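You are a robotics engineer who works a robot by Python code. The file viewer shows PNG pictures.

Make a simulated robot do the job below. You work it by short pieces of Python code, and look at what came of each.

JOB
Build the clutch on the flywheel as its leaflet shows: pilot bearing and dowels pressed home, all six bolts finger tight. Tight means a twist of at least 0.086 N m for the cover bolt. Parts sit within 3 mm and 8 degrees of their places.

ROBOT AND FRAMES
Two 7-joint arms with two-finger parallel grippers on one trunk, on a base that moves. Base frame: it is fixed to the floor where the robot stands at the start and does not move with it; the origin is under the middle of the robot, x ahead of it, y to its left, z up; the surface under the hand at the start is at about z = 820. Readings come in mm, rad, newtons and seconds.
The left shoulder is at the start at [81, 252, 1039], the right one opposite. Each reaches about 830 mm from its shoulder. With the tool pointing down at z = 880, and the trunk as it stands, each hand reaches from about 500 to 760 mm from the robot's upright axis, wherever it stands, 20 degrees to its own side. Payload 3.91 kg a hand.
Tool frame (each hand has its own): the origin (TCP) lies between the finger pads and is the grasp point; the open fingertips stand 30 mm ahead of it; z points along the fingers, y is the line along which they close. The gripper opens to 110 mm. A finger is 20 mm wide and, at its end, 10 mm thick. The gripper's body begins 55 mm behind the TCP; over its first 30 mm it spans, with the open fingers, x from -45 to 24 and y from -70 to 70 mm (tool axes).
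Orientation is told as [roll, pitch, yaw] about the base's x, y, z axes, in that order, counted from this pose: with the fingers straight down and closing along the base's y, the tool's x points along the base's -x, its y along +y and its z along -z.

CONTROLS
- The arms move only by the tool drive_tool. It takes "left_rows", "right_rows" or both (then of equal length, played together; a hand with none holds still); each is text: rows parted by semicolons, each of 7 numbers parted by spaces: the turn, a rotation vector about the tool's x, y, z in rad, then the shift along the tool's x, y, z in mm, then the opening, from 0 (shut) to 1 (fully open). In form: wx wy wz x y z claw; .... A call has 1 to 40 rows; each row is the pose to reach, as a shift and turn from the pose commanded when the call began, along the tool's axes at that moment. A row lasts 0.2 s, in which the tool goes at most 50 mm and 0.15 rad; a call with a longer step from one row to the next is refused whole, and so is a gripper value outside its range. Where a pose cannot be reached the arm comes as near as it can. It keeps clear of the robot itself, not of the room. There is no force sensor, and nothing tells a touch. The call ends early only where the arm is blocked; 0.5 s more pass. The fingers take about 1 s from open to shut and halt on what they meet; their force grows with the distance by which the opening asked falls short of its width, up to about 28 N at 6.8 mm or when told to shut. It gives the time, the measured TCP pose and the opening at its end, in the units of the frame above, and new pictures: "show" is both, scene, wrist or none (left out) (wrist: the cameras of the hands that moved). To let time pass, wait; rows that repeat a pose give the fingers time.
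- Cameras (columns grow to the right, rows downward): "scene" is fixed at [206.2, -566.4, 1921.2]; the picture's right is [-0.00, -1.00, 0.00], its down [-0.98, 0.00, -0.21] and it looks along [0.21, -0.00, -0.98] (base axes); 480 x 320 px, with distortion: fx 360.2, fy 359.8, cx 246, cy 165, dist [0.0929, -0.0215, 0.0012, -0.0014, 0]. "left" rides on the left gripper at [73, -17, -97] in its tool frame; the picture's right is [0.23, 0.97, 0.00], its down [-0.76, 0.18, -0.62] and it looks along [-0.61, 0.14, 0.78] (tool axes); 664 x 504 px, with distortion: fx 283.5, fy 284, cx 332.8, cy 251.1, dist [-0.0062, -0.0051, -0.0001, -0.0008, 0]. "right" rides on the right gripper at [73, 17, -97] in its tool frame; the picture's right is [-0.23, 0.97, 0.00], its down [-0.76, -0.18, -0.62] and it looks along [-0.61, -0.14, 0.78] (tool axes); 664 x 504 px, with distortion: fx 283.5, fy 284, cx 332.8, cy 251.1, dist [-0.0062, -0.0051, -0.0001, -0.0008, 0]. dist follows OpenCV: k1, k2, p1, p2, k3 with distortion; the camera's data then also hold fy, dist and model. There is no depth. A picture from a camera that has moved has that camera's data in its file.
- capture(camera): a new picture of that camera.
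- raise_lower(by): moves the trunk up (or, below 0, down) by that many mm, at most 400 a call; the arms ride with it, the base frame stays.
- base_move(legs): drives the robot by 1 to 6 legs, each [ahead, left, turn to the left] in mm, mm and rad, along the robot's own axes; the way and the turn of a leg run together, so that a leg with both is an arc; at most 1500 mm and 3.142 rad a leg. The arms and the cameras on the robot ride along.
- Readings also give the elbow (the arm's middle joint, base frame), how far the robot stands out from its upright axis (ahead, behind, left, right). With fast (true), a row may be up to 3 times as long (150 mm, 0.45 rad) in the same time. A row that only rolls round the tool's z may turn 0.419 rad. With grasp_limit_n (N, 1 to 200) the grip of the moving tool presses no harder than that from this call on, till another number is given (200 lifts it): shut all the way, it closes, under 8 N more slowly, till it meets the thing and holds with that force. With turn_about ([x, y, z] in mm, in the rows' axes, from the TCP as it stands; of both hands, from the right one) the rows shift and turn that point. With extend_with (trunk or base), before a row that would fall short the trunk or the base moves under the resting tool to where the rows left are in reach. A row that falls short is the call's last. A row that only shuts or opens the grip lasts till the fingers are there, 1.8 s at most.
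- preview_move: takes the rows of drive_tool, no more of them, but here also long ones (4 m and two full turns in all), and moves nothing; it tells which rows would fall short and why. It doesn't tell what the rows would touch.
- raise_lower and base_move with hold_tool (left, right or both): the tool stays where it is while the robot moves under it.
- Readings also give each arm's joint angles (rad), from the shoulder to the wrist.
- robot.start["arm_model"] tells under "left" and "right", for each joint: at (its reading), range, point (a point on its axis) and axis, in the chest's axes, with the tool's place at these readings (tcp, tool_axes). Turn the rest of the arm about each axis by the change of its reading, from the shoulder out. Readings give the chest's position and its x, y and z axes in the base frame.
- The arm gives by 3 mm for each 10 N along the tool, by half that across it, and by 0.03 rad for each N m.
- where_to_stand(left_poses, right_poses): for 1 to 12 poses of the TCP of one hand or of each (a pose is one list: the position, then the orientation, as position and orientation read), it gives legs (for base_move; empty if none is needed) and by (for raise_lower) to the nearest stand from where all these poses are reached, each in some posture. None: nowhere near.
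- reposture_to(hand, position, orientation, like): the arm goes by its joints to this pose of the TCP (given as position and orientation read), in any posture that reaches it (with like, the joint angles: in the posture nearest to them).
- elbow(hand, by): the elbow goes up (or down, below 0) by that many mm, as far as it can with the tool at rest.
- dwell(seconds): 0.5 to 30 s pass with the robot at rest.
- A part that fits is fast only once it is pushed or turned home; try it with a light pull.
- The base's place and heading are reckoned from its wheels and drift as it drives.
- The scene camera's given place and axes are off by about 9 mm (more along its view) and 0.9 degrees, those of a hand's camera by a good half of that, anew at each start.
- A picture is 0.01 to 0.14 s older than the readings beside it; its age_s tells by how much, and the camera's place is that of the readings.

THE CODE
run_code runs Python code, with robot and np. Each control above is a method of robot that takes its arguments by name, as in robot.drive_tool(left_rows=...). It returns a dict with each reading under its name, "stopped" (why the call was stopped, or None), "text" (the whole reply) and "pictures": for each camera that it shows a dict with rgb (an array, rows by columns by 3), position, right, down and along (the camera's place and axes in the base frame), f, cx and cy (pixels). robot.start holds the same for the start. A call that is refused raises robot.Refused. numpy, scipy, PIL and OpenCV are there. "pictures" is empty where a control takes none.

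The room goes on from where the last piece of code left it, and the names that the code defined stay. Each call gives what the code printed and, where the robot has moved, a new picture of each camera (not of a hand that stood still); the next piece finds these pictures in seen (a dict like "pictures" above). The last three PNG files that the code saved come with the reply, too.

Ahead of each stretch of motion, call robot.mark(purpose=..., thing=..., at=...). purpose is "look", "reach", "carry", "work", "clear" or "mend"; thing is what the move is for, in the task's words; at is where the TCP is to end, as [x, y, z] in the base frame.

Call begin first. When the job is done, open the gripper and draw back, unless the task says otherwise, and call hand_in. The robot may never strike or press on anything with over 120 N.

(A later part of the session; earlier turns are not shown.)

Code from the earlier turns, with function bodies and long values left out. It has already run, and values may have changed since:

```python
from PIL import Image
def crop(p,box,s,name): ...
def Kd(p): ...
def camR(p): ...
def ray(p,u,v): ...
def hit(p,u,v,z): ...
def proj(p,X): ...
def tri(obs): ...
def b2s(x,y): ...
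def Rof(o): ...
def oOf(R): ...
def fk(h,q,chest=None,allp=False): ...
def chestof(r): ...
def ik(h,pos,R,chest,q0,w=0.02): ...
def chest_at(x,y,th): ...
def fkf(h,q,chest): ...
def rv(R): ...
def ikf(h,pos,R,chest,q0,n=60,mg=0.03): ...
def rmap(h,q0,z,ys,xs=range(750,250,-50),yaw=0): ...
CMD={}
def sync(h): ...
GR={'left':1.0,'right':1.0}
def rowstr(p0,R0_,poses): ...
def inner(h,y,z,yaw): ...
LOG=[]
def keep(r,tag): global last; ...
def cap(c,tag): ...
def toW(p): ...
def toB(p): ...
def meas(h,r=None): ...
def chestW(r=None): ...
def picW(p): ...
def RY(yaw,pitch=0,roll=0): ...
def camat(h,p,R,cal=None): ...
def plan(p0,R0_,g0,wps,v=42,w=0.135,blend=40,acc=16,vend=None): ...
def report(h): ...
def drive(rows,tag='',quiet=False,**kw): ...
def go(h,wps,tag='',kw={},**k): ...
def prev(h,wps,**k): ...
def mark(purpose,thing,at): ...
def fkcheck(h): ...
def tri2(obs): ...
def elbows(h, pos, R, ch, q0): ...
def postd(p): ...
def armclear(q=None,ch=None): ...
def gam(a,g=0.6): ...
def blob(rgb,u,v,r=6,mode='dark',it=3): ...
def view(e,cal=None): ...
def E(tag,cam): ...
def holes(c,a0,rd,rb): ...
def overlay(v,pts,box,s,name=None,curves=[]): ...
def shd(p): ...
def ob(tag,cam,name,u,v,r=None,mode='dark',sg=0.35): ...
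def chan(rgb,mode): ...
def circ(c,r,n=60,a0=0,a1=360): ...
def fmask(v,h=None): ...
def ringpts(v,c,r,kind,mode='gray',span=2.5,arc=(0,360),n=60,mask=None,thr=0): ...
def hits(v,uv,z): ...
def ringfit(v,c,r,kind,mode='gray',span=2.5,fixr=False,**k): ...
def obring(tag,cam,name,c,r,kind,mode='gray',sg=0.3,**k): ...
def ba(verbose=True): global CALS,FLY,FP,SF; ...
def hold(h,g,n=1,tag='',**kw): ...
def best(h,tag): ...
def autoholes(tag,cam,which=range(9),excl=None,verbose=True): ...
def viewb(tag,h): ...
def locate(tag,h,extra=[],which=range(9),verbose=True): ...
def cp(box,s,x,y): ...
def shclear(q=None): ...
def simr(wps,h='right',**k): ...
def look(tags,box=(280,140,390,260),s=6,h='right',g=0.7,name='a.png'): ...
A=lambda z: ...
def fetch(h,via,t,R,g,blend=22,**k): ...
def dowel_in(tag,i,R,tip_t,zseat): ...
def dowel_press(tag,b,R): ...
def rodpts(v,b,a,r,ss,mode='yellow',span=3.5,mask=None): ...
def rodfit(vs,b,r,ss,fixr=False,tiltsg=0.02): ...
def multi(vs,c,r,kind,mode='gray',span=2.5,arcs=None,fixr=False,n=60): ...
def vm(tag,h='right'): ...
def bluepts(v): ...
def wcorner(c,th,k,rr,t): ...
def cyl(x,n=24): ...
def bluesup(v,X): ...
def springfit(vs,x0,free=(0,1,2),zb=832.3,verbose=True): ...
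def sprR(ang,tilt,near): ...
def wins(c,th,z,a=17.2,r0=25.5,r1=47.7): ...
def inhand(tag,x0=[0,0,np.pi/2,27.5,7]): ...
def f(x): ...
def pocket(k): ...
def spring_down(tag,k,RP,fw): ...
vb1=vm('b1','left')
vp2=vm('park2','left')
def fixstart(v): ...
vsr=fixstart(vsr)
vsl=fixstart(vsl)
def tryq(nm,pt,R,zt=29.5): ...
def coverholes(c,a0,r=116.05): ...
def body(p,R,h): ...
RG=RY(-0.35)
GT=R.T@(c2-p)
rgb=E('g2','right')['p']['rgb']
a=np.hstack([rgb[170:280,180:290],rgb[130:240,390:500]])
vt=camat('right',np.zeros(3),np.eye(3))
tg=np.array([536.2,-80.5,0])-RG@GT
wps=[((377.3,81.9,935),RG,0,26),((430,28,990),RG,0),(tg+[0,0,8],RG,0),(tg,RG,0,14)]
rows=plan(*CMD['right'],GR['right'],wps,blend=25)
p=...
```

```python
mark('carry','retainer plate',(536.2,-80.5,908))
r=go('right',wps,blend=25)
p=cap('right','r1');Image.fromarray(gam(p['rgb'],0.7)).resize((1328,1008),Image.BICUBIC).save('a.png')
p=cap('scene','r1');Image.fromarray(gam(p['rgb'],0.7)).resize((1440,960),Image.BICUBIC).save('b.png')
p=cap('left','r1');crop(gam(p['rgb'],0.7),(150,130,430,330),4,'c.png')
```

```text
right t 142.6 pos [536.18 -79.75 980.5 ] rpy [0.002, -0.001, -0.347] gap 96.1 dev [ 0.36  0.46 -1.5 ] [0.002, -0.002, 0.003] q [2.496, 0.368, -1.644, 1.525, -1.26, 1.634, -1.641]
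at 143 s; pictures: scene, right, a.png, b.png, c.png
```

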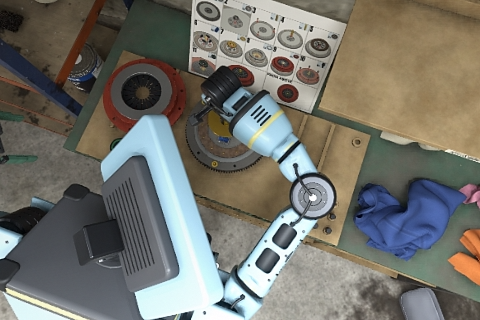

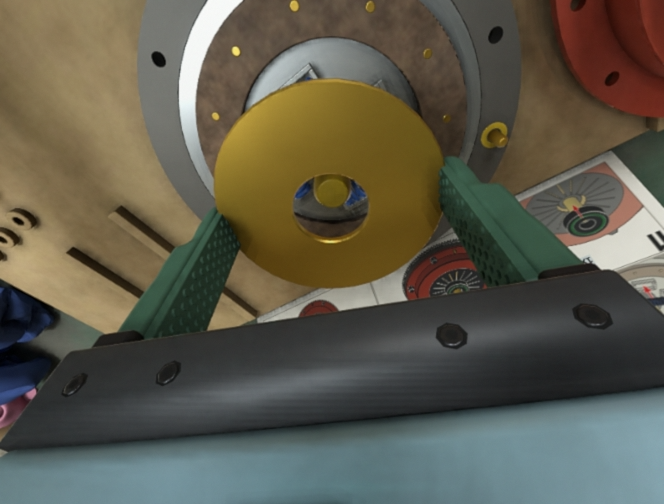

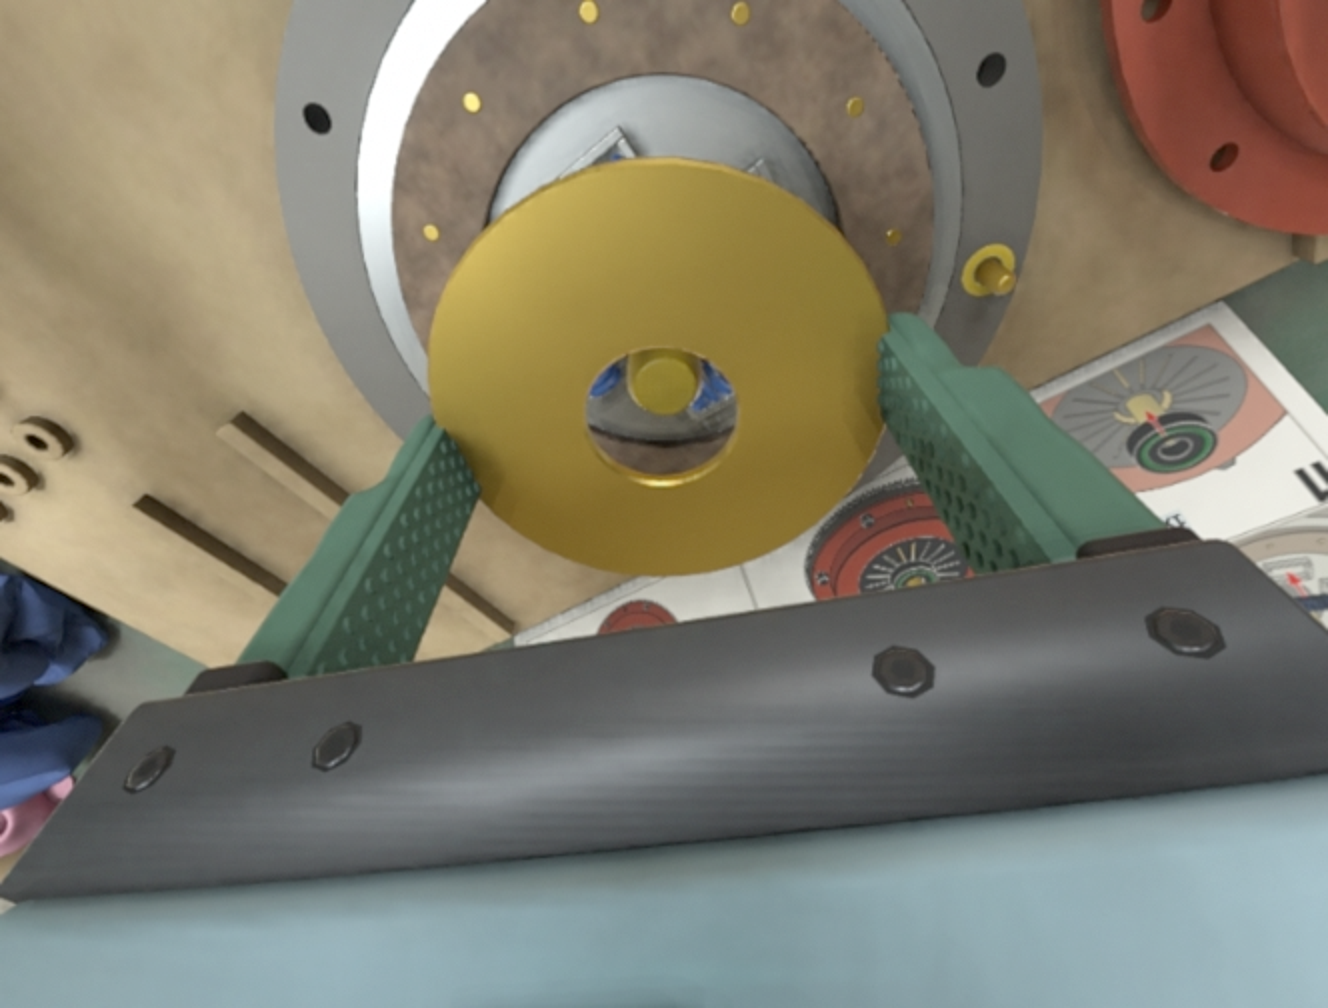

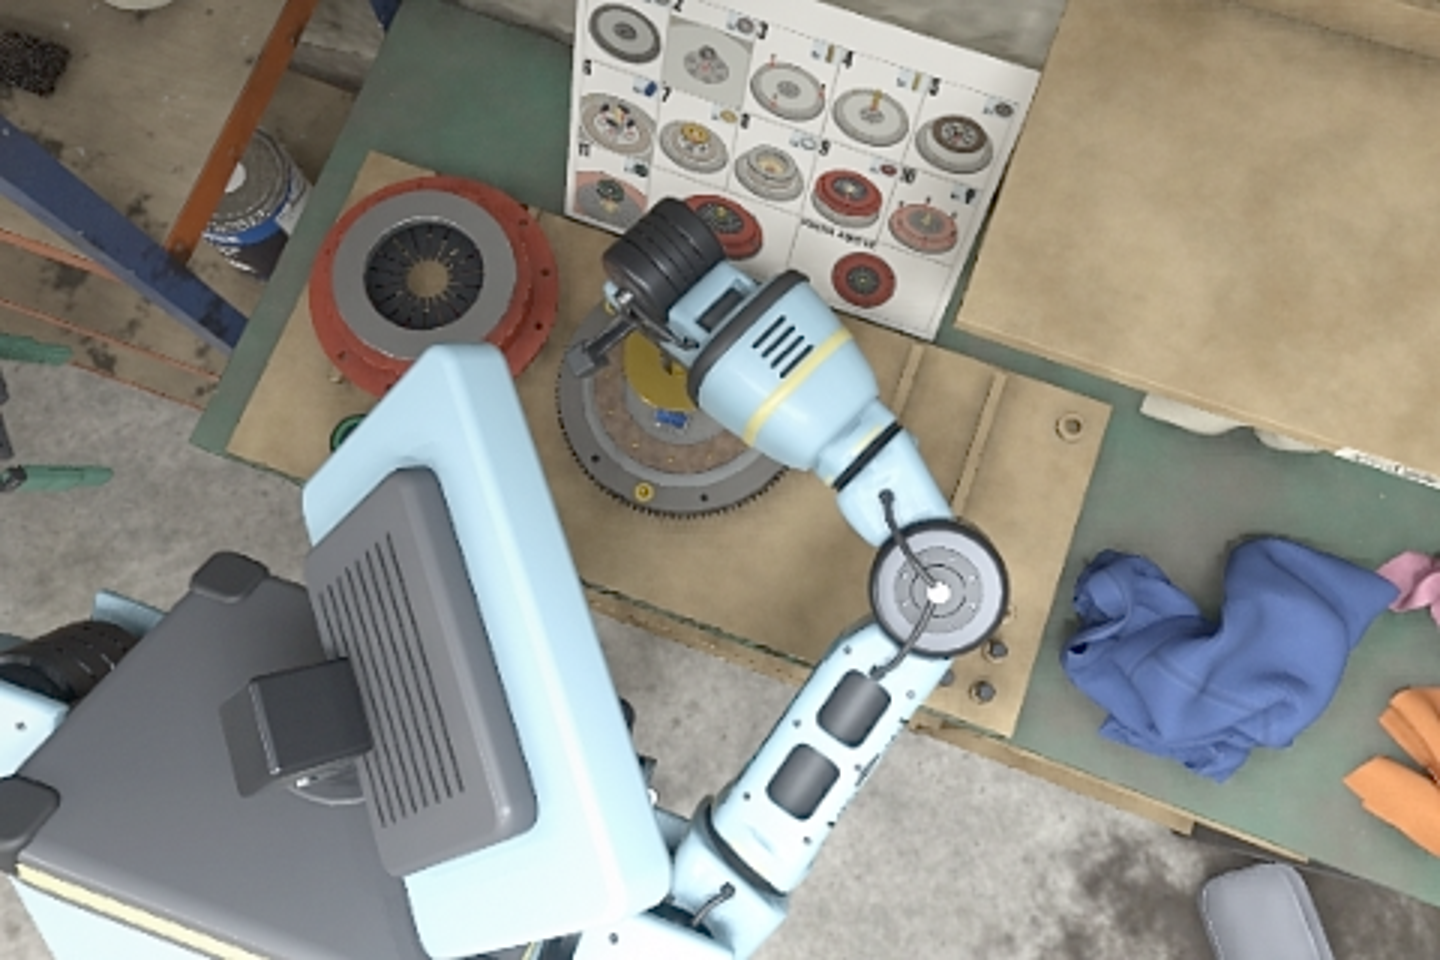

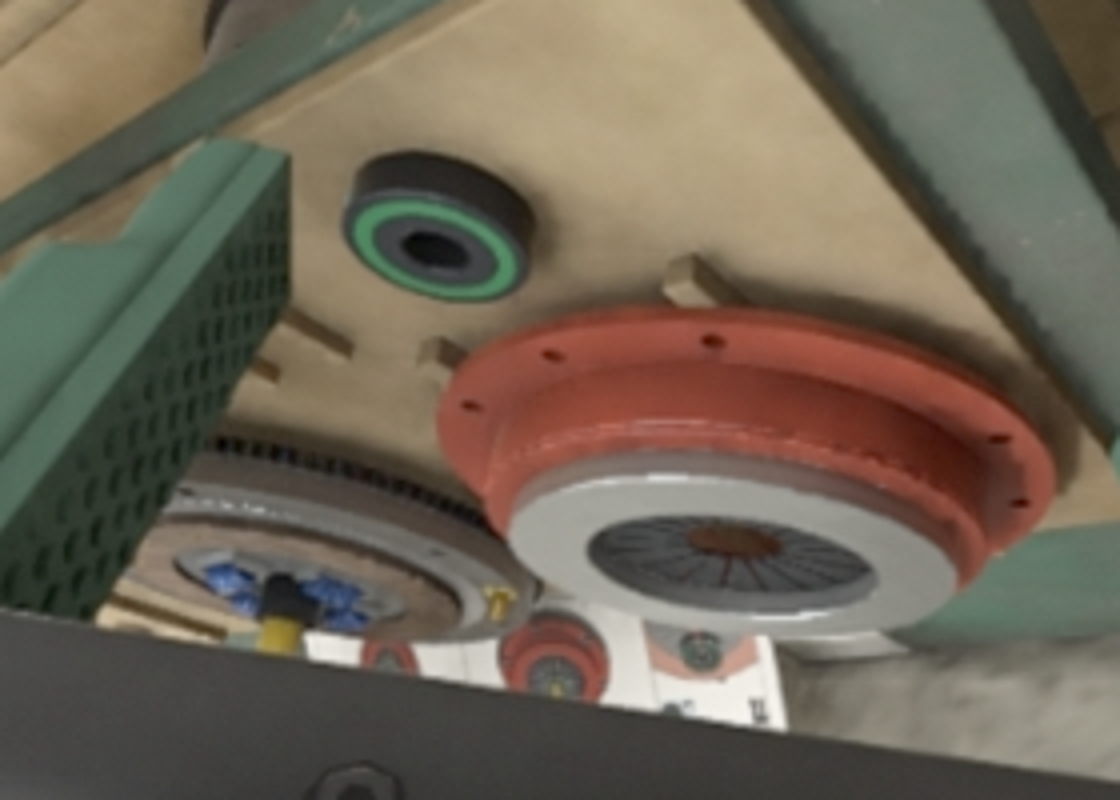

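```python
p,R=locate('r1','right')
v=vm('r1')
g=p+R@GT;print('plate',g)
ci=ringfit(v,g,17.3,'any' if False else 'up','yellow' if False else 'gray',span=2.0,mask=v['mask'],n=48) if False else None
overlay(v,[g],(200,60,460,300),4,'a.png',curves=[circ(g,52,90),circ(g,17.25,40),circ((536,-80.8,941.4),8,24)])
```

```text
locate r1 2 pos [535.02 -80.   980.72] -cmd [-0.79  0.21 -1.28] dx [-0.33  0.07  0.5 ] res 0.07
plate [535.42 -80.25 957.89]
at 143 s; pictures: a.png
```

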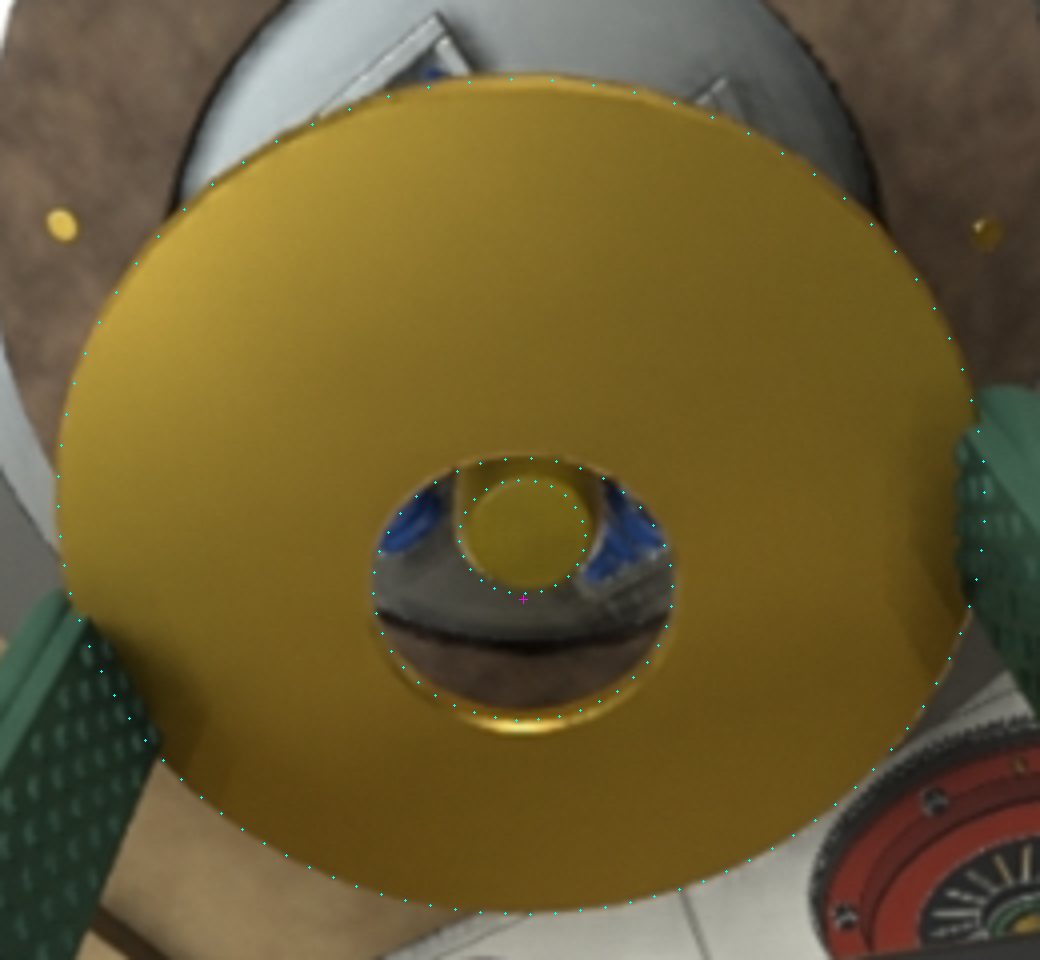

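```python
tg=CMD['right'][0]+[0.7,0.1,0];tg[2]=900+22.8+1.3
r=go('right',[(tg,RG,0,20)],acc=10)
cap('right','r2');p,R=locate('r2','right');v=vm('r2');g=p+R@GT;print('plate',g)
overlay(v,[g],(260,140,400,270),7,'a.png',curves=[circ(g,17.25,40),circ((536.4,-80.2,894),16.5,30)])
crop(gam(v['rgb'],.7),(260,140,400,270),7,'b.png')
```

```text
right t 144.0 pos [536.04 -78.52 924.  ] rpy [0.001, -0.001, -0.347] gap 96.1 dev [-0.48  1.59 -0.1 ] [0.001, -0.001, 0.003] q [2.405, 0.382, -1.684, 1.58, -1.342, 1.548, -1.611]
locate r2 3 pos [535.6  -79.29 922.95] -cmd [-0.92  0.82 -1.15] dx [ 0.15 -0.3  -0.97] res 0.06
plate [536.01 -79.55 900.12]
at 144 s; pictures: scene, right, a.png, b.png
```

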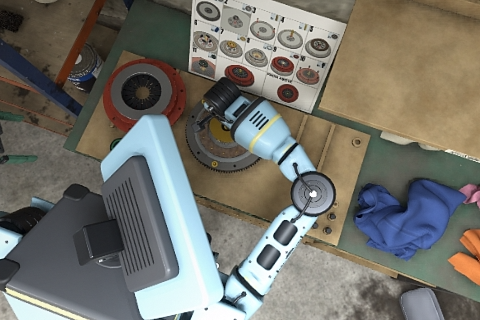

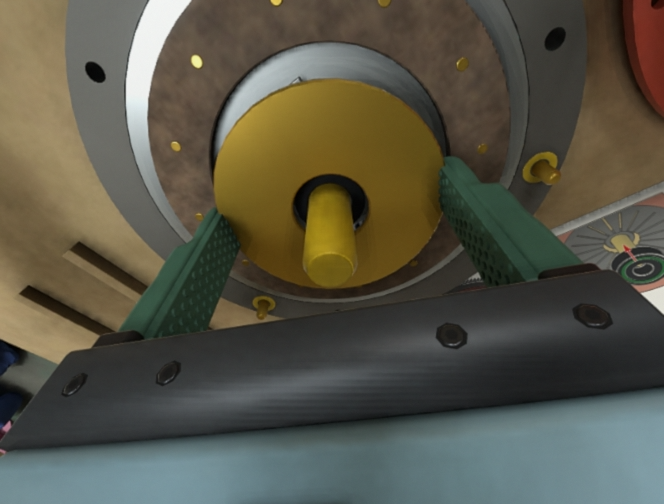

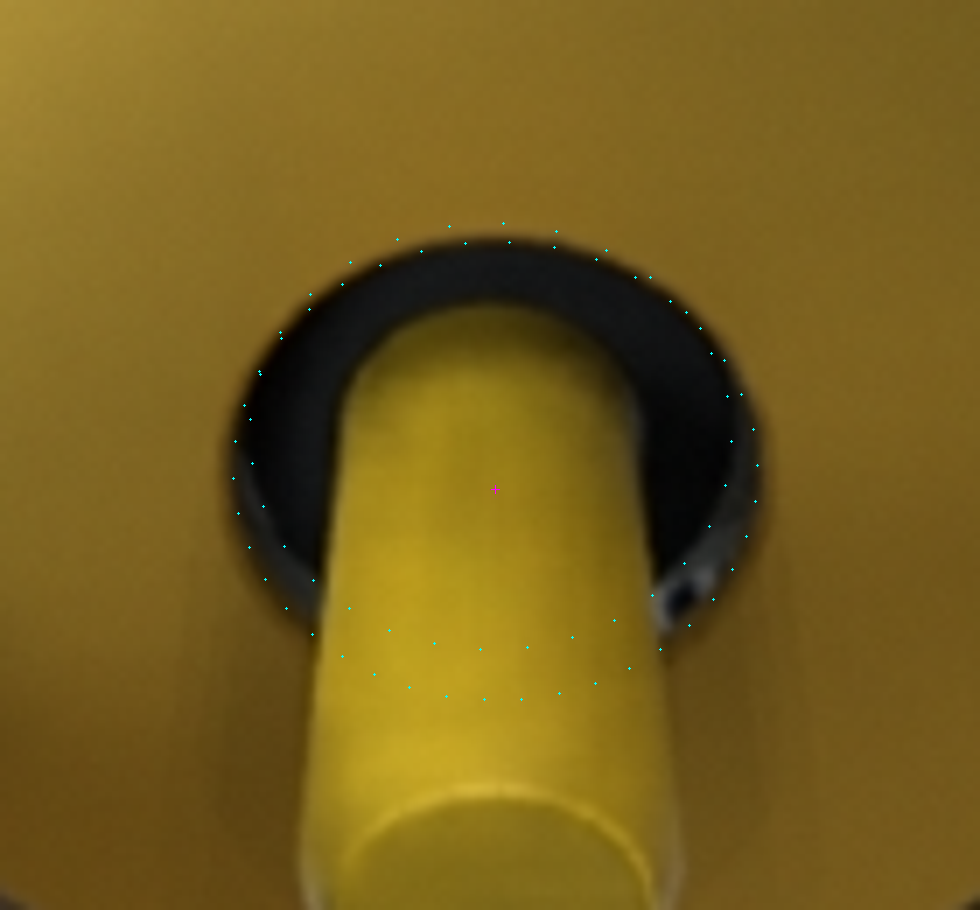

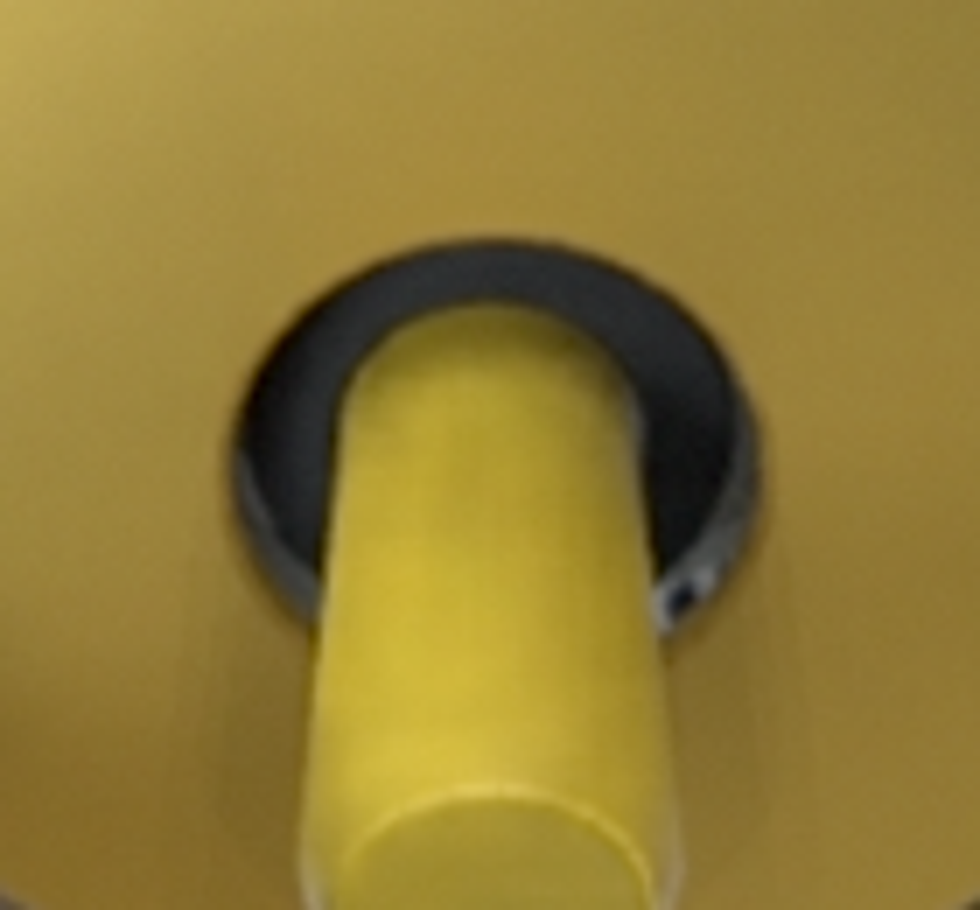

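```python
p0=CMD['right'][0].copy()
t1=p0+[0.3,-0.65,-2];t2=t1.copy();t2[2]=p0[2]-(900.1-884.5)
r=drive({'right':[(t1,RG,0),(t1+[0,0,-3],RG,0),(t1+[0,0,-7],RG,0),(t1+[0,0,-11],RG,0),(t2,RG,0)]})
cap('right','r3');p,R=locate('r3','right');v=vm('r3');g=p+R@GT;print('plate',g)
overlay(v,[g],(200,60,460,320),4,'a.png',curves=[circ(g,52,90),circ(g,17.25,40),circ((536.4,-80.2,894),16.5,30)])
p=cap('left','r3');crop(gam(p['rgb'],0.7),(170,240,300,310),8,'c.png')
```

```text
right t 145.3 pos [536.98 -80.2  911.1 ] rpy [-0.005, -0.002, -0.348] gap 96.1 dev [0.17 0.56 2.6 ] [-0.005, -0.0, 0.002] q [2.412, 0.38, -1.721, 1.585, -1.34, 1.517, -1.614]
locate r3 3 pos [536.91 -80.14 910.04] -cmd [0.09 0.62 1.54] dx [-0.01  0.07 -0.07] res 0.14
plate [537.32 -80.5  887.22]
at 145 s; pictures: scene, right, a.png, c.png
```

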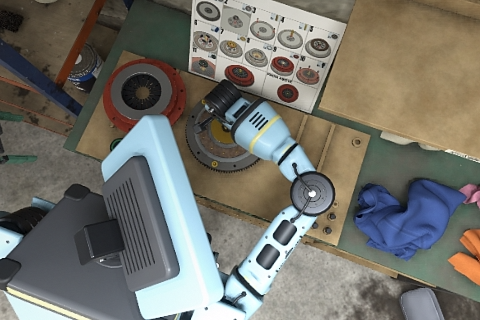

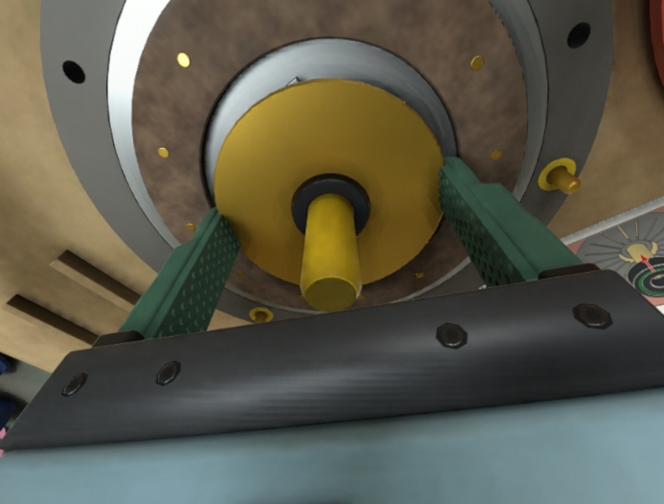

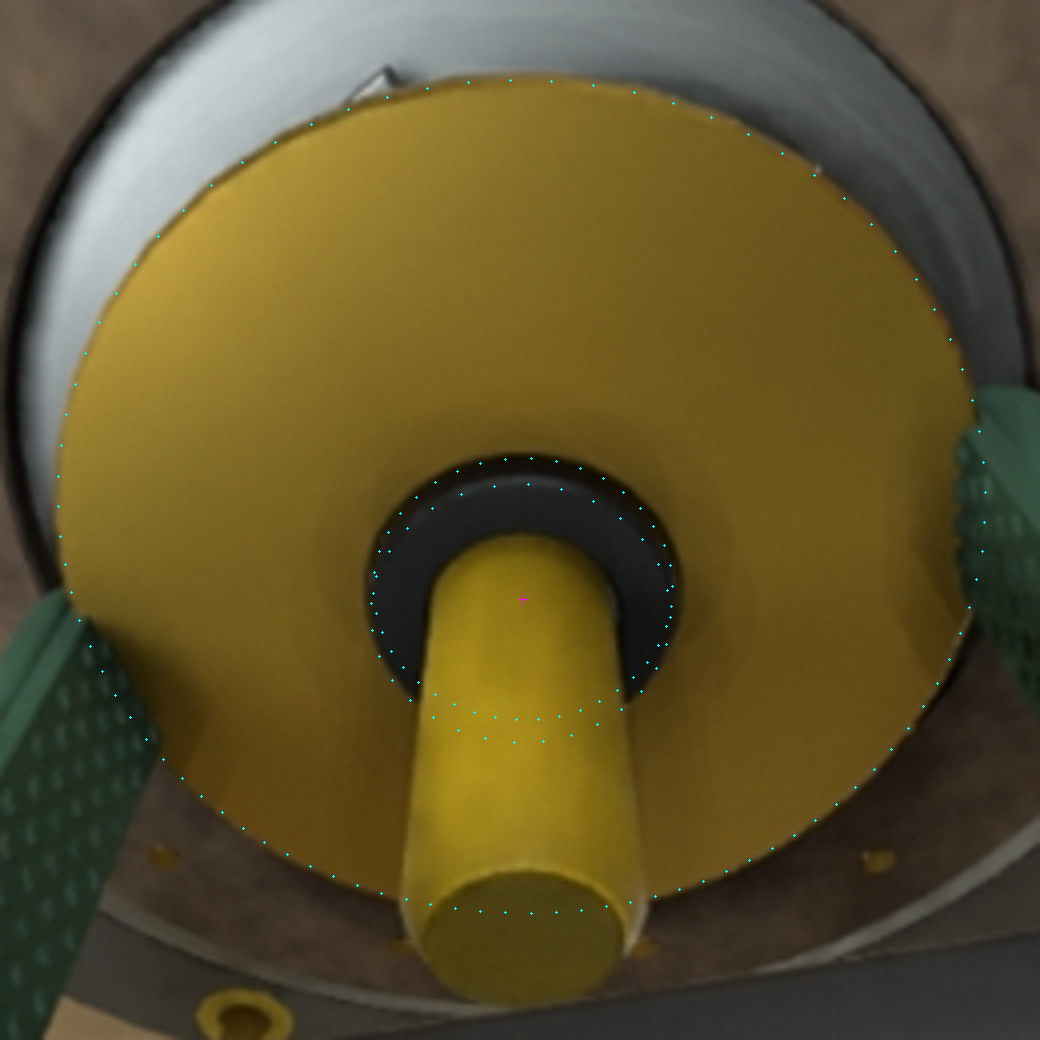

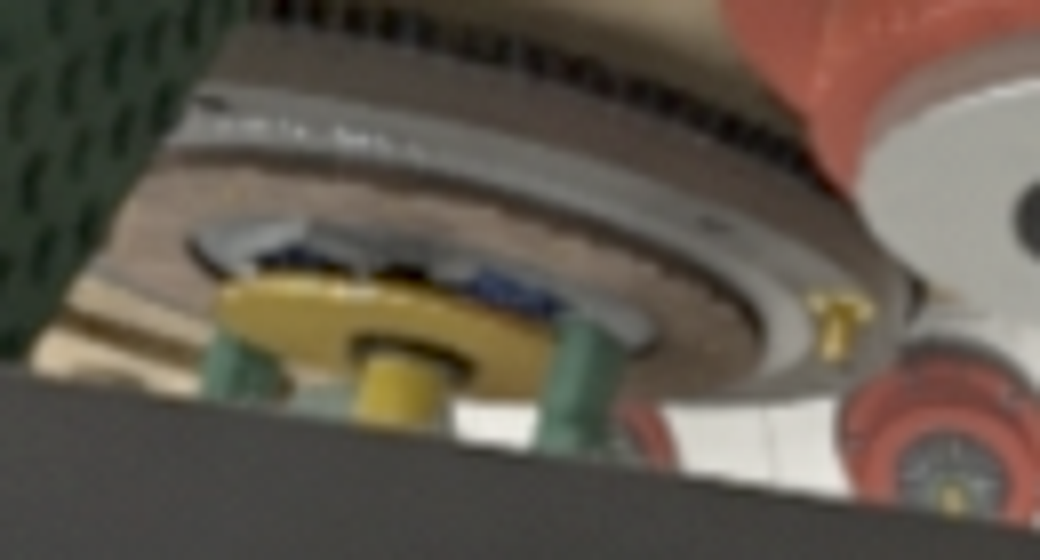

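```python
PP=np.array([548.2,204.1,888.4])
for yaw in(-0.35,-0.5,-0.65,-0.785):
    R=RY(yaw);t=PP-75.5*R[:,1];t[2]=910
    print(yaw,t)
    wps=[(CMD['right'][0]+[0,0,75],RG,1),(t+[0,-30,80],R,0.5),(t+[0,0,45],R,0.5),(t,R,0.5)]
    simr(wps,blend=25)
```

```text
-0.35 [522.31 133.18 910.  ]
rows 11 clear 126 ikerr 0.1 q [ 2.39 -0.25 -1.71  1.   -1.28  1.53 -1.57] q7 -1.63..-1.57 right hand would fall short: row 8, 9, 10, 11 (row 8: the arm would meet the robot's body; short by 14.0 mm and 0.0 rad; the last pose is in reach with the trunk moved by 50.0 mm; with extend_with the robot looks for a place from which the rows are in reach)
-0.5 [512.   137.84 910.  ]
rows 11 clear 126 ikerr 0.1 q [ 2.41 -0.25 -1.72  1.03 -1.26  1.52 -1.39] q7 -1.63..-1.39 right hand would fall short: row 8, 9, 10, 11 (row 8: the arm would meet the robot's body; short by 13.0 mm and 0.0 rad; the last pose is in reach with the trunk moved by 50.0 mm; with extend_with the robot looks for a place from which the rows are in reach)
-0.65 [502.51 144.   910.  ]
rows 11 clear 126 ikerr 0.2 q [ 2.42 -0.26 -1.73  1.05 -1.24  1.51 -1.21] q7 -1.63..-1.21 right hand would fall short: row 8, 9, 10, 11 (row 8: the arm would meet the robot's body; short by 15.0 mm and 0.017 rad; the last pose is in reach with the trunk moved by 50.0 mm; with extend_with the robot looks for a place from which the rows are in reach)
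-0.785 [494.83 150.69 910.  ]
rows 11 clear 126 ikerr 0.2 q [ 2.43 -0.28 -1.74  1.06 -1.23  1.49 -1.06] q7 -1.63..-1.06 right hand would fall short: row 8, 9, 10, 11 (row 8: the arm would meet the robot's body; short by 17.0 mm and 0.035 rad; the last pose is in reach with the trunk moved by 100.0 mm; with extend_with the robot looks for a place from which the rows are in reach)
at 145 s; pictures: scene
```

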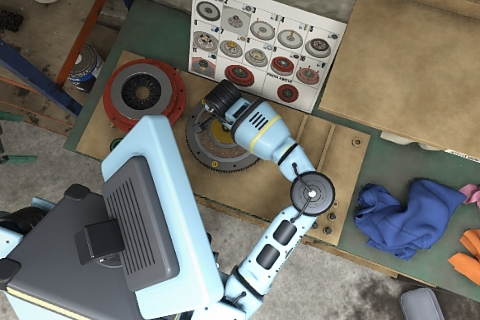

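```python
def pv(wps,h='right',**k):
    rows=plan(*CMD[h],GR[h],wps,**k)
    return robot.preview_move(**{h+'_rows':rowstr(*CMD[h],rows)})['text']
for yaw in(0.3,0.0,-0.35,-0.785,-1.1):
  for pit in(-0.25,-0.12,0,0.12,0.25):
    R=RY(yaw,pit);t=PP-75.5*R[:,1];t[2]=881;t=t-29.5*R[:,2]
    wps=[(CMD['right'][0]+[0,0,75],RG,1),(t+[0,-30,80],R,0.5),(t+[0,0,45],R,0.5),(t,R,0.5)]
    print(yaw,pit,t.round(0),pv(wps,blend=25)[:190])
```

```text
0.3 -0.25 [564. 130. 910.] every row is in reach
0.3 -0.12 [567. 131. 910.] right hand would fall short: row 8, 9, 10, 11 (row 8: the arm would meet the robot's body; short by 12.0 mm and 0.035 rad; the last pose is in reach with the trunk moved by 50.0 mm; with ext
0.3 0 [571. 132. 910.] right hand would fall short: row 8, 9, 10, 11 (row 8: the arm would meet the robot's body; short by 36.0 mm and 0.087 rad; no clear posture reaches the last pose from here; it does with the 
0.3 0.12 [574. 133. 910.] right hand would fall short: row 7, 8, 9, 10, 11 (row 7: the arm would meet the robot's body; short by 14.0 mm and 0.052 rad; no clear posture reaches the last pose from here; it does with t
0.3 0.25 [577. 134. 910.] right hand would fall short: row 7, 8, 9, 10, 11 (row 7: the arm would meet the robot's body; short by 27.0 mm and 0.105 rad; no clear posture reaches the last pose from here; it does with t
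0.0 -0.25 [541. 129. 910.] every row is in reach
0.0 -0.12 [545. 129. 910.] right hand would fall short: row 8 (row 8: the arm would meet the robot's body; short by 19.0 mm and 0.0 rad; another posture of the arm reaches the last pose; with extend_with the robot loo
0.0 0 [548. 129. 910.] right hand would fall short: row 7, 8, 9, 10 (row 7: the arm would meet the robot's body; short by 13.0 mm and 0.017 rad; no clear posture reaches the last pose from here; it does with the b
0.0 0.12 [552. 129. 910.] right hand would fall short: row 7, 8, 9, 10 (row 7: the arm would meet the robot's body; short by 27.0 mm and 0.052 rad; no clear posture reaches the last pose from here; it does with the b
0.0 0.25 [555. 129. 910.] right hand would fall short: row 7, 8, 9, 10 (row 7: the arm would meet the robot's body; short by 41.0 mm and 0.087 rad; no clear posture reaches the last pose from here; it does with the b
-0.35 -0.25 [515. 136. 910.] right hand would fall short: row 8, 9, 10, 11 (row 8: the arm would meet the robot's body; short by 13.0 mm and 0.017 rad; the last pose is in reach with the trunk moved by 50.0 mm; with ext
-0.35 -0.12 [519. 134. 910.] right hand would fall short: row 8, 9, 10, 11 (row 8: the arm would meet the robot's body; short by 13.0 mm and 0.0 rad; the last pose is in reach with the trunk moved by 50.0 mm; with exten
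-0.35 0 [522. 133. 910.] right hand would fall short: row 8, 9, 10, 11 (row 8: the arm would meet the robot's body; short by 14.0 mm and 0.0 rad; the last pose is in reach with the trunk moved by 50.0 mm; with exten
-0.35 0.12 [526. 132. 910.] right hand would fall short: row 8, 9, 10, 11 (row 8: the arm would meet the robot's body; short by 17.0 mm and 0.0 rad; no clear posture reaches the last pose from here; it does with the ba
-0.35 0.25 [529. 131. 910.] right hand would fall short: row 8, 9, 10, 11 (row 8: the arm would meet the robot's body; short by 22.0 mm and 0.017 rad; no clear posture reaches the last pose from here; it does with the 
-0.785 -0.25 [490. 156. 910.] right hand would fall short: row 8, 9, 10, 11 (row 8: the arm would meet the robot's body; short by 37.0 mm and 0.07 rad; no clear posture reaches the last pose from here; it does with the b
-0.785 -0.12 [492. 153. 910.] right hand would fall short: row 8, 9, 10, 11 (row 8: the arm would meet the robot's body; short by 27.0 mm and 0.052 rad; no clear posture reaches the last pose from here; it does with the 
-0.785 0 [495. 151. 910.] right hand would fall short: row 8, 9, 10, 11 (row 8: the arm would meet the robot's body; short by 17.0 mm and 0.035 rad; the last pose is in reach with the trunk moved by 100.0 mm; with ex
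-0.785 0.12 [497. 148. 910.] right hand would fall short: row 9 (row 9: the arm would meet the robot's body; short by 19.0 mm and 0.0 rad; another posture of the arm reaches the last pose; with extend_with the robot loo
-0.785 0.25 [500. 146. 910.] every row is in reach
-1.1 -0.25 [478. 176. 910.] right hand would fall short: row 8, 9, 10, 11, 12 (row 8: the arm would meet the robot's body; short by 28.0 mm and 0.087 rad; no clear posture reaches the last pose from here; it does with 
-1.1 -0.12 [479. 173. 910.] right hand would fall short: row 8, 9, 10, 11, 12 (row 8: the arm would meet the robot's body; short by 14.0 mm and 0.052 rad; no clear posture reaches the last pose from here; it does with 
-1.1 0 [481. 170. 910.] right hand would fall short: row 9, 10, 11, 12 (row 9: the arm would meet the robot's body; short by 37.0 mm and 0.087 rad; no clear posture reaches the last pose from here; it does with the
-1.1 0.12 [483. 167. 910.] right hand would fall short: row 9, 10, 11, 12 (row 9: the arm would meet the robot's body; short by 15.0 mm and 0.035 rad; the last pose is in reach with the trunk moved by 50.0 mm; with ex
-1.1 0.25 [484. 163. 910.] every row is in reach
at 145 s; pictures: scene
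```

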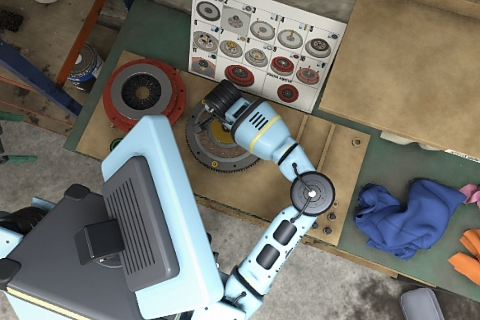

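```python
RP=RY(0.12,-0.25)
def tipTCP(tipc,R): return np.array(tipc,float)-29.5*R[:,2]
tp=PP-75.5*RP[:,1];tp[2]=882.6;tp=tipTCP(tp,RP);print(tp)
p0=CMD['right'][0].copy()
wps=[(p0+[0,0,78],RG,1,34),(tp+[-3,-70,85],RP,0.55),(tp+[0,0,42],RP,0.5,24)]
GR['right']=1.0
m=simr(wps,blend=22)
rows=plan(p0,RG,1.0,wps,blend=22);GR['right']=0.0
for p,R,g in rows: print(p.round(0),round(g,2),'tips z %.0f'%(p[2]+29.5*R[2,2]))
```

```text
[549.99 128.27 911.18]
rows 11 clear 127 ikerr 0.2 q [ 2.47 -0.19 -1.67  1.11 -1.47  1.47 -1.96] q7 -1.96..-1.61 every row is in reach
[537. -81. 922.] 1.0 tips z 892
[537. -81. 950.] 1.0 tips z 920
[537. -75. 982.] 1.0 tips z 953
[540. -42. 989.] 0.87 tips z 960
[542.  -7. 992.] 0.76 tips z 962
[545.  28. 994.] 0.65 tips z 965
[547.  57. 993.] 0.55 tips z 965
[548.  78. 984.] 0.54 tips z 955
[549.  99. 971.] 0.52 tips z 943
[550. 118. 959.] 0.51 tips z 931
[550. 128. 953.] 0.5 tips z 925
at 145 s; pictures: scene
```

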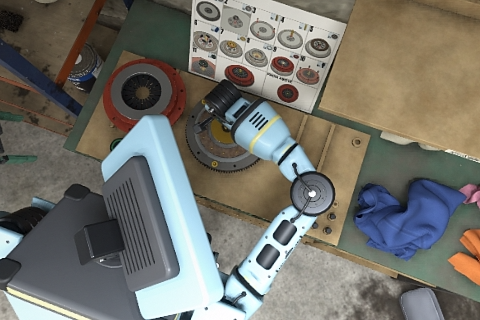

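```python
mark('clear','retainer plate',p0+[0,0,78])
r=drive({'right':[(p0,RG,1.0)]})
mark('reach','pressure plate',tp)
r=go('right',wps,blend=22)
p=cap('right','q1');Image.fromarray(gam(p['rgb'],0.7)).resize((1328,1008),Image.BICUBIC).save('a.png')
p=cap('scene','q1');crop(gam(p['rgb'],0.7),(90,40,300,190),6,'b.png')
p=cap('left','q1');crop(gam(p['rgb'],0.7),(160,180,430,320),5,'c.png')
```

```text
right t 145.9 pos [536.97 -80.74 908.6 ] rpy [-0.005, -0.004, -0.348] gap 109.7 dev [0.16 0.02 0.1 ] [-0.006, -0.002, 0.002] q [2.41, 0.38, -1.723, 1.587, -1.344, 1.513, -1.613]
right t 149.1 pos [550.82 127.64 952.9 ] rpy [-0.003, -0.248, 0.12] gap 55.3 dev [ 0.83 -0.63 -0.28] [-0.003, 0.002, -0.001] q [2.361, -0.192, -1.539, 1.105, -1.62, 1.56, -1.965]
at 149 s; pictures: scene, right, a.png, b.png, c.png
```

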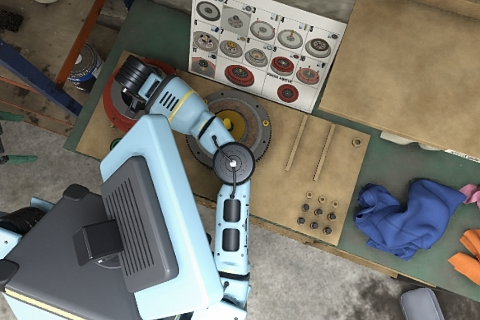

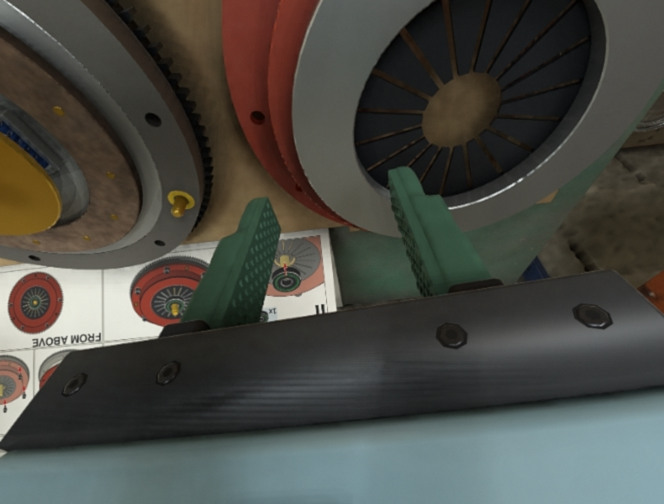

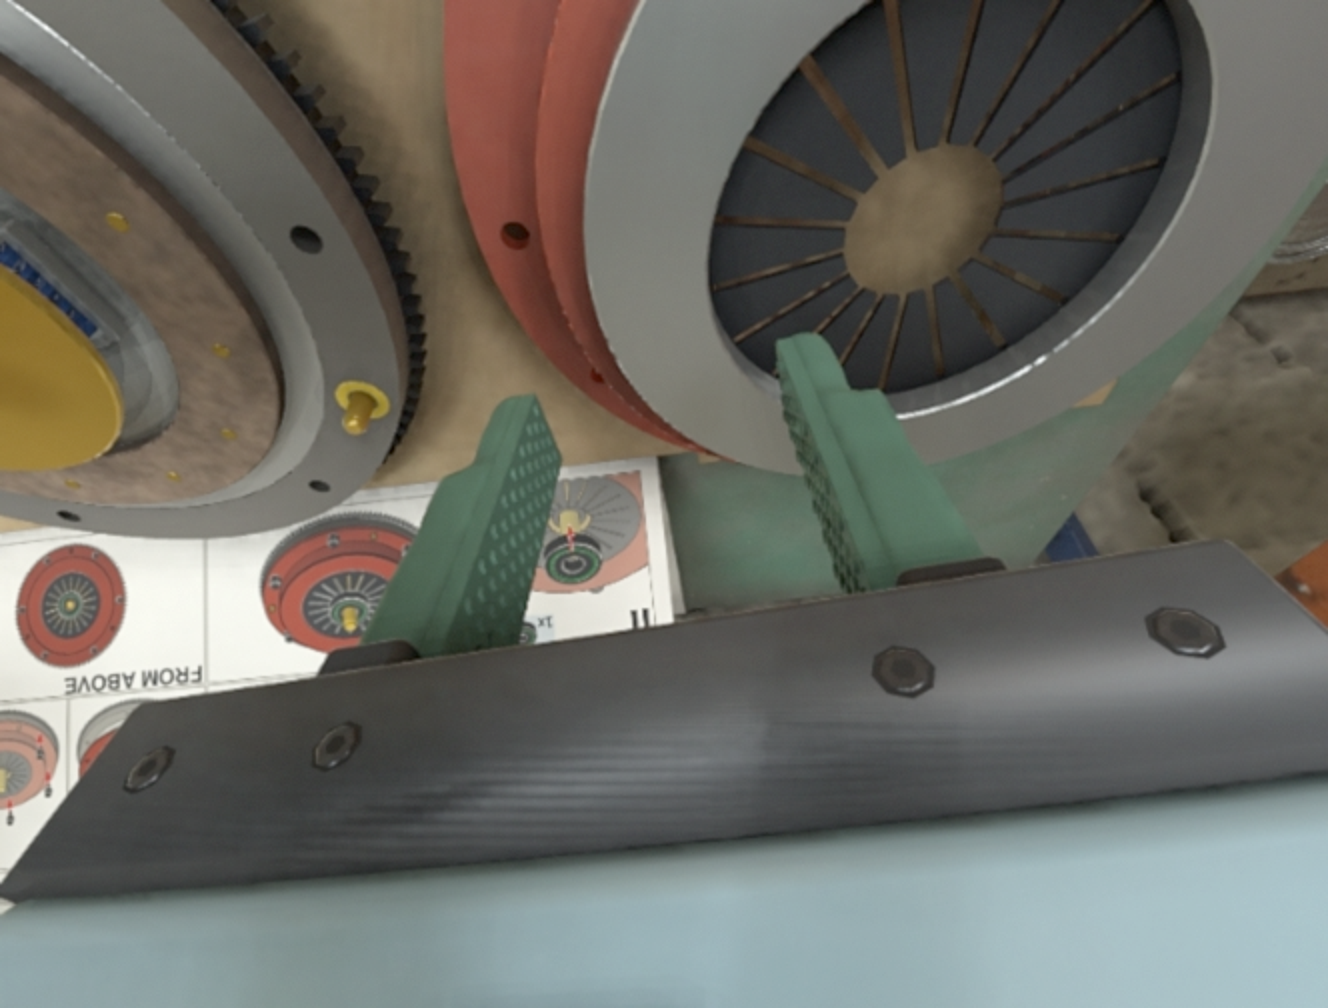

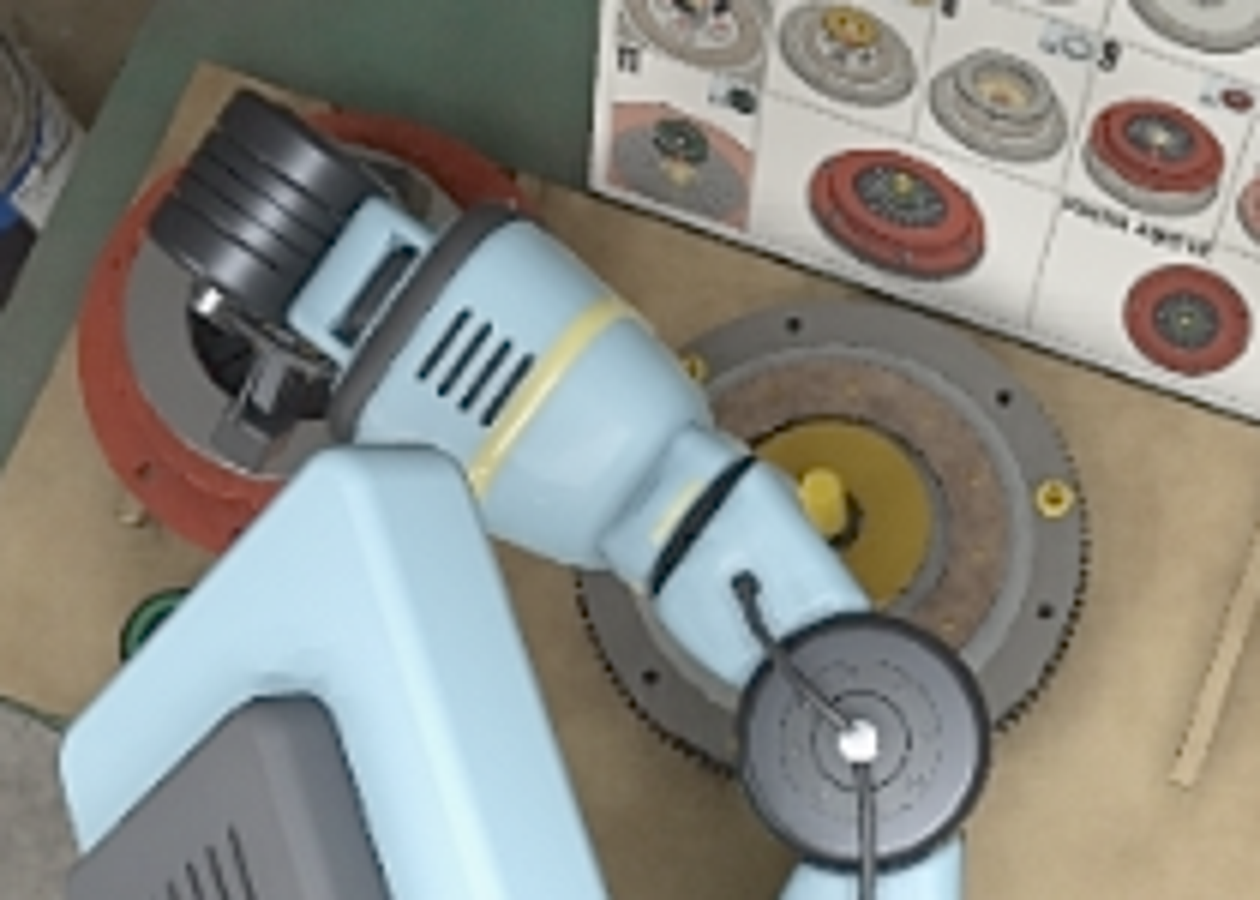

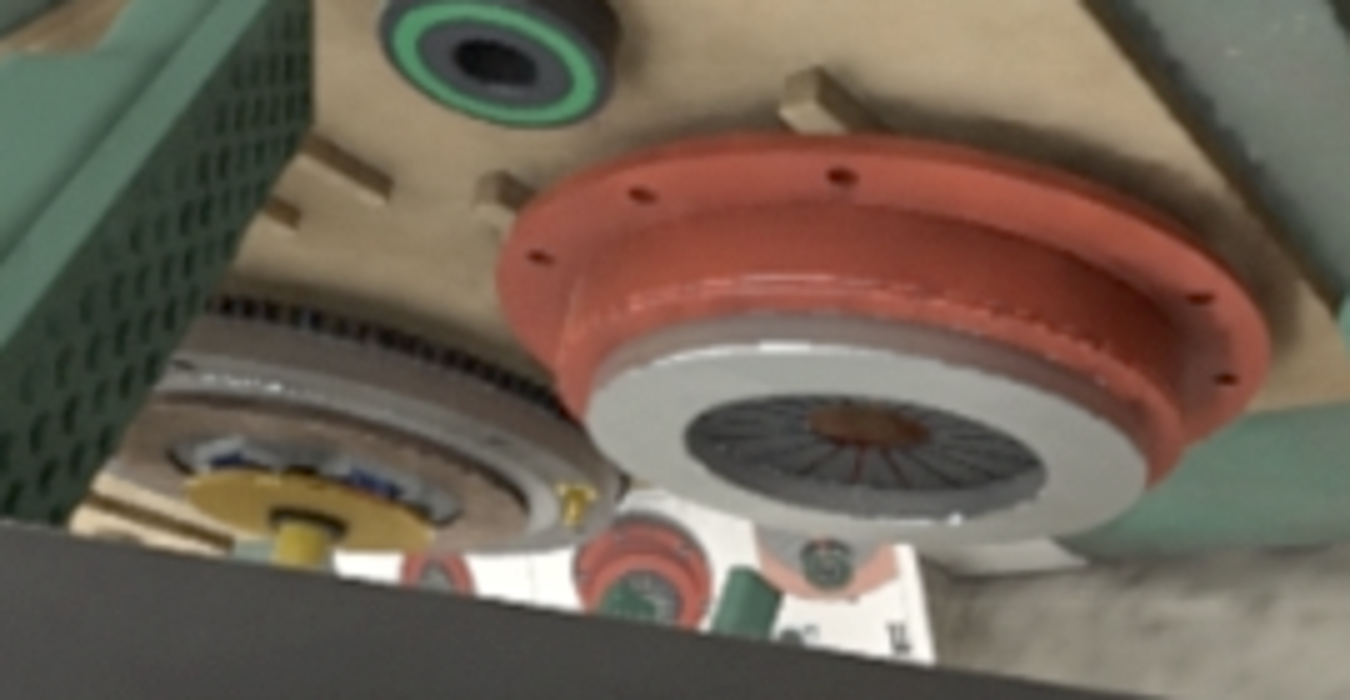

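```python
p,R=locate('q1','right')
vq=vm('q1');vl=view(E('q1','left'));vl['mask']=fmask(vl,'left')
xi=multi([vq,vl,vb1],PP,60,'up',span=2.5,arcs=[(100,330),(100,260),(150,330)])
xo=multi([vq,vl],PP,91,'abs',span=2.0,arcs=[(0,360),(-60,100)])
xh=multi([vq,vl],(549,204.3,877),21.5,'down','gray',span=2.5)
overlay(vq,[PP],(260,0,664,260),3.3,'a.png',curves=[circ(PP,60,90),circ(PP,91,120),circ(PP-[0,0,10],60,90),circ(xh[:3],xh[3],30)])
overlay(vl,[PP],(250,220,420,310),8,'b.png',curves=[circ(PP,60,90),circ(PP,91,120),circ(PP-[0,0,10],91,120),circ(xh[:3],xh[3],30)])
overlay(vq,[],(0,60,220,290),4,'c.png',curves=[circ((536.4,-80.2,887),52,120),circ((536.4,-80.2,874),92,180)])
```

```text
locate q1 4 pos [550.1  128.7  952.44] -cmd [ 0.11  0.43 -0.74] dx [-0.58  0.72 -0.53] res 0.20
multi [548.18 204.22 888.75  59.82] [40, 60, 35] res 0.09
multi [547.99 204.21 888.58  90.78] [26, 49] res 0.09
multi [546.93 203.33 877.54  20.15] [60, 9] res 0.32
at 149 s; pictures: a.png, b.png, c.png
```

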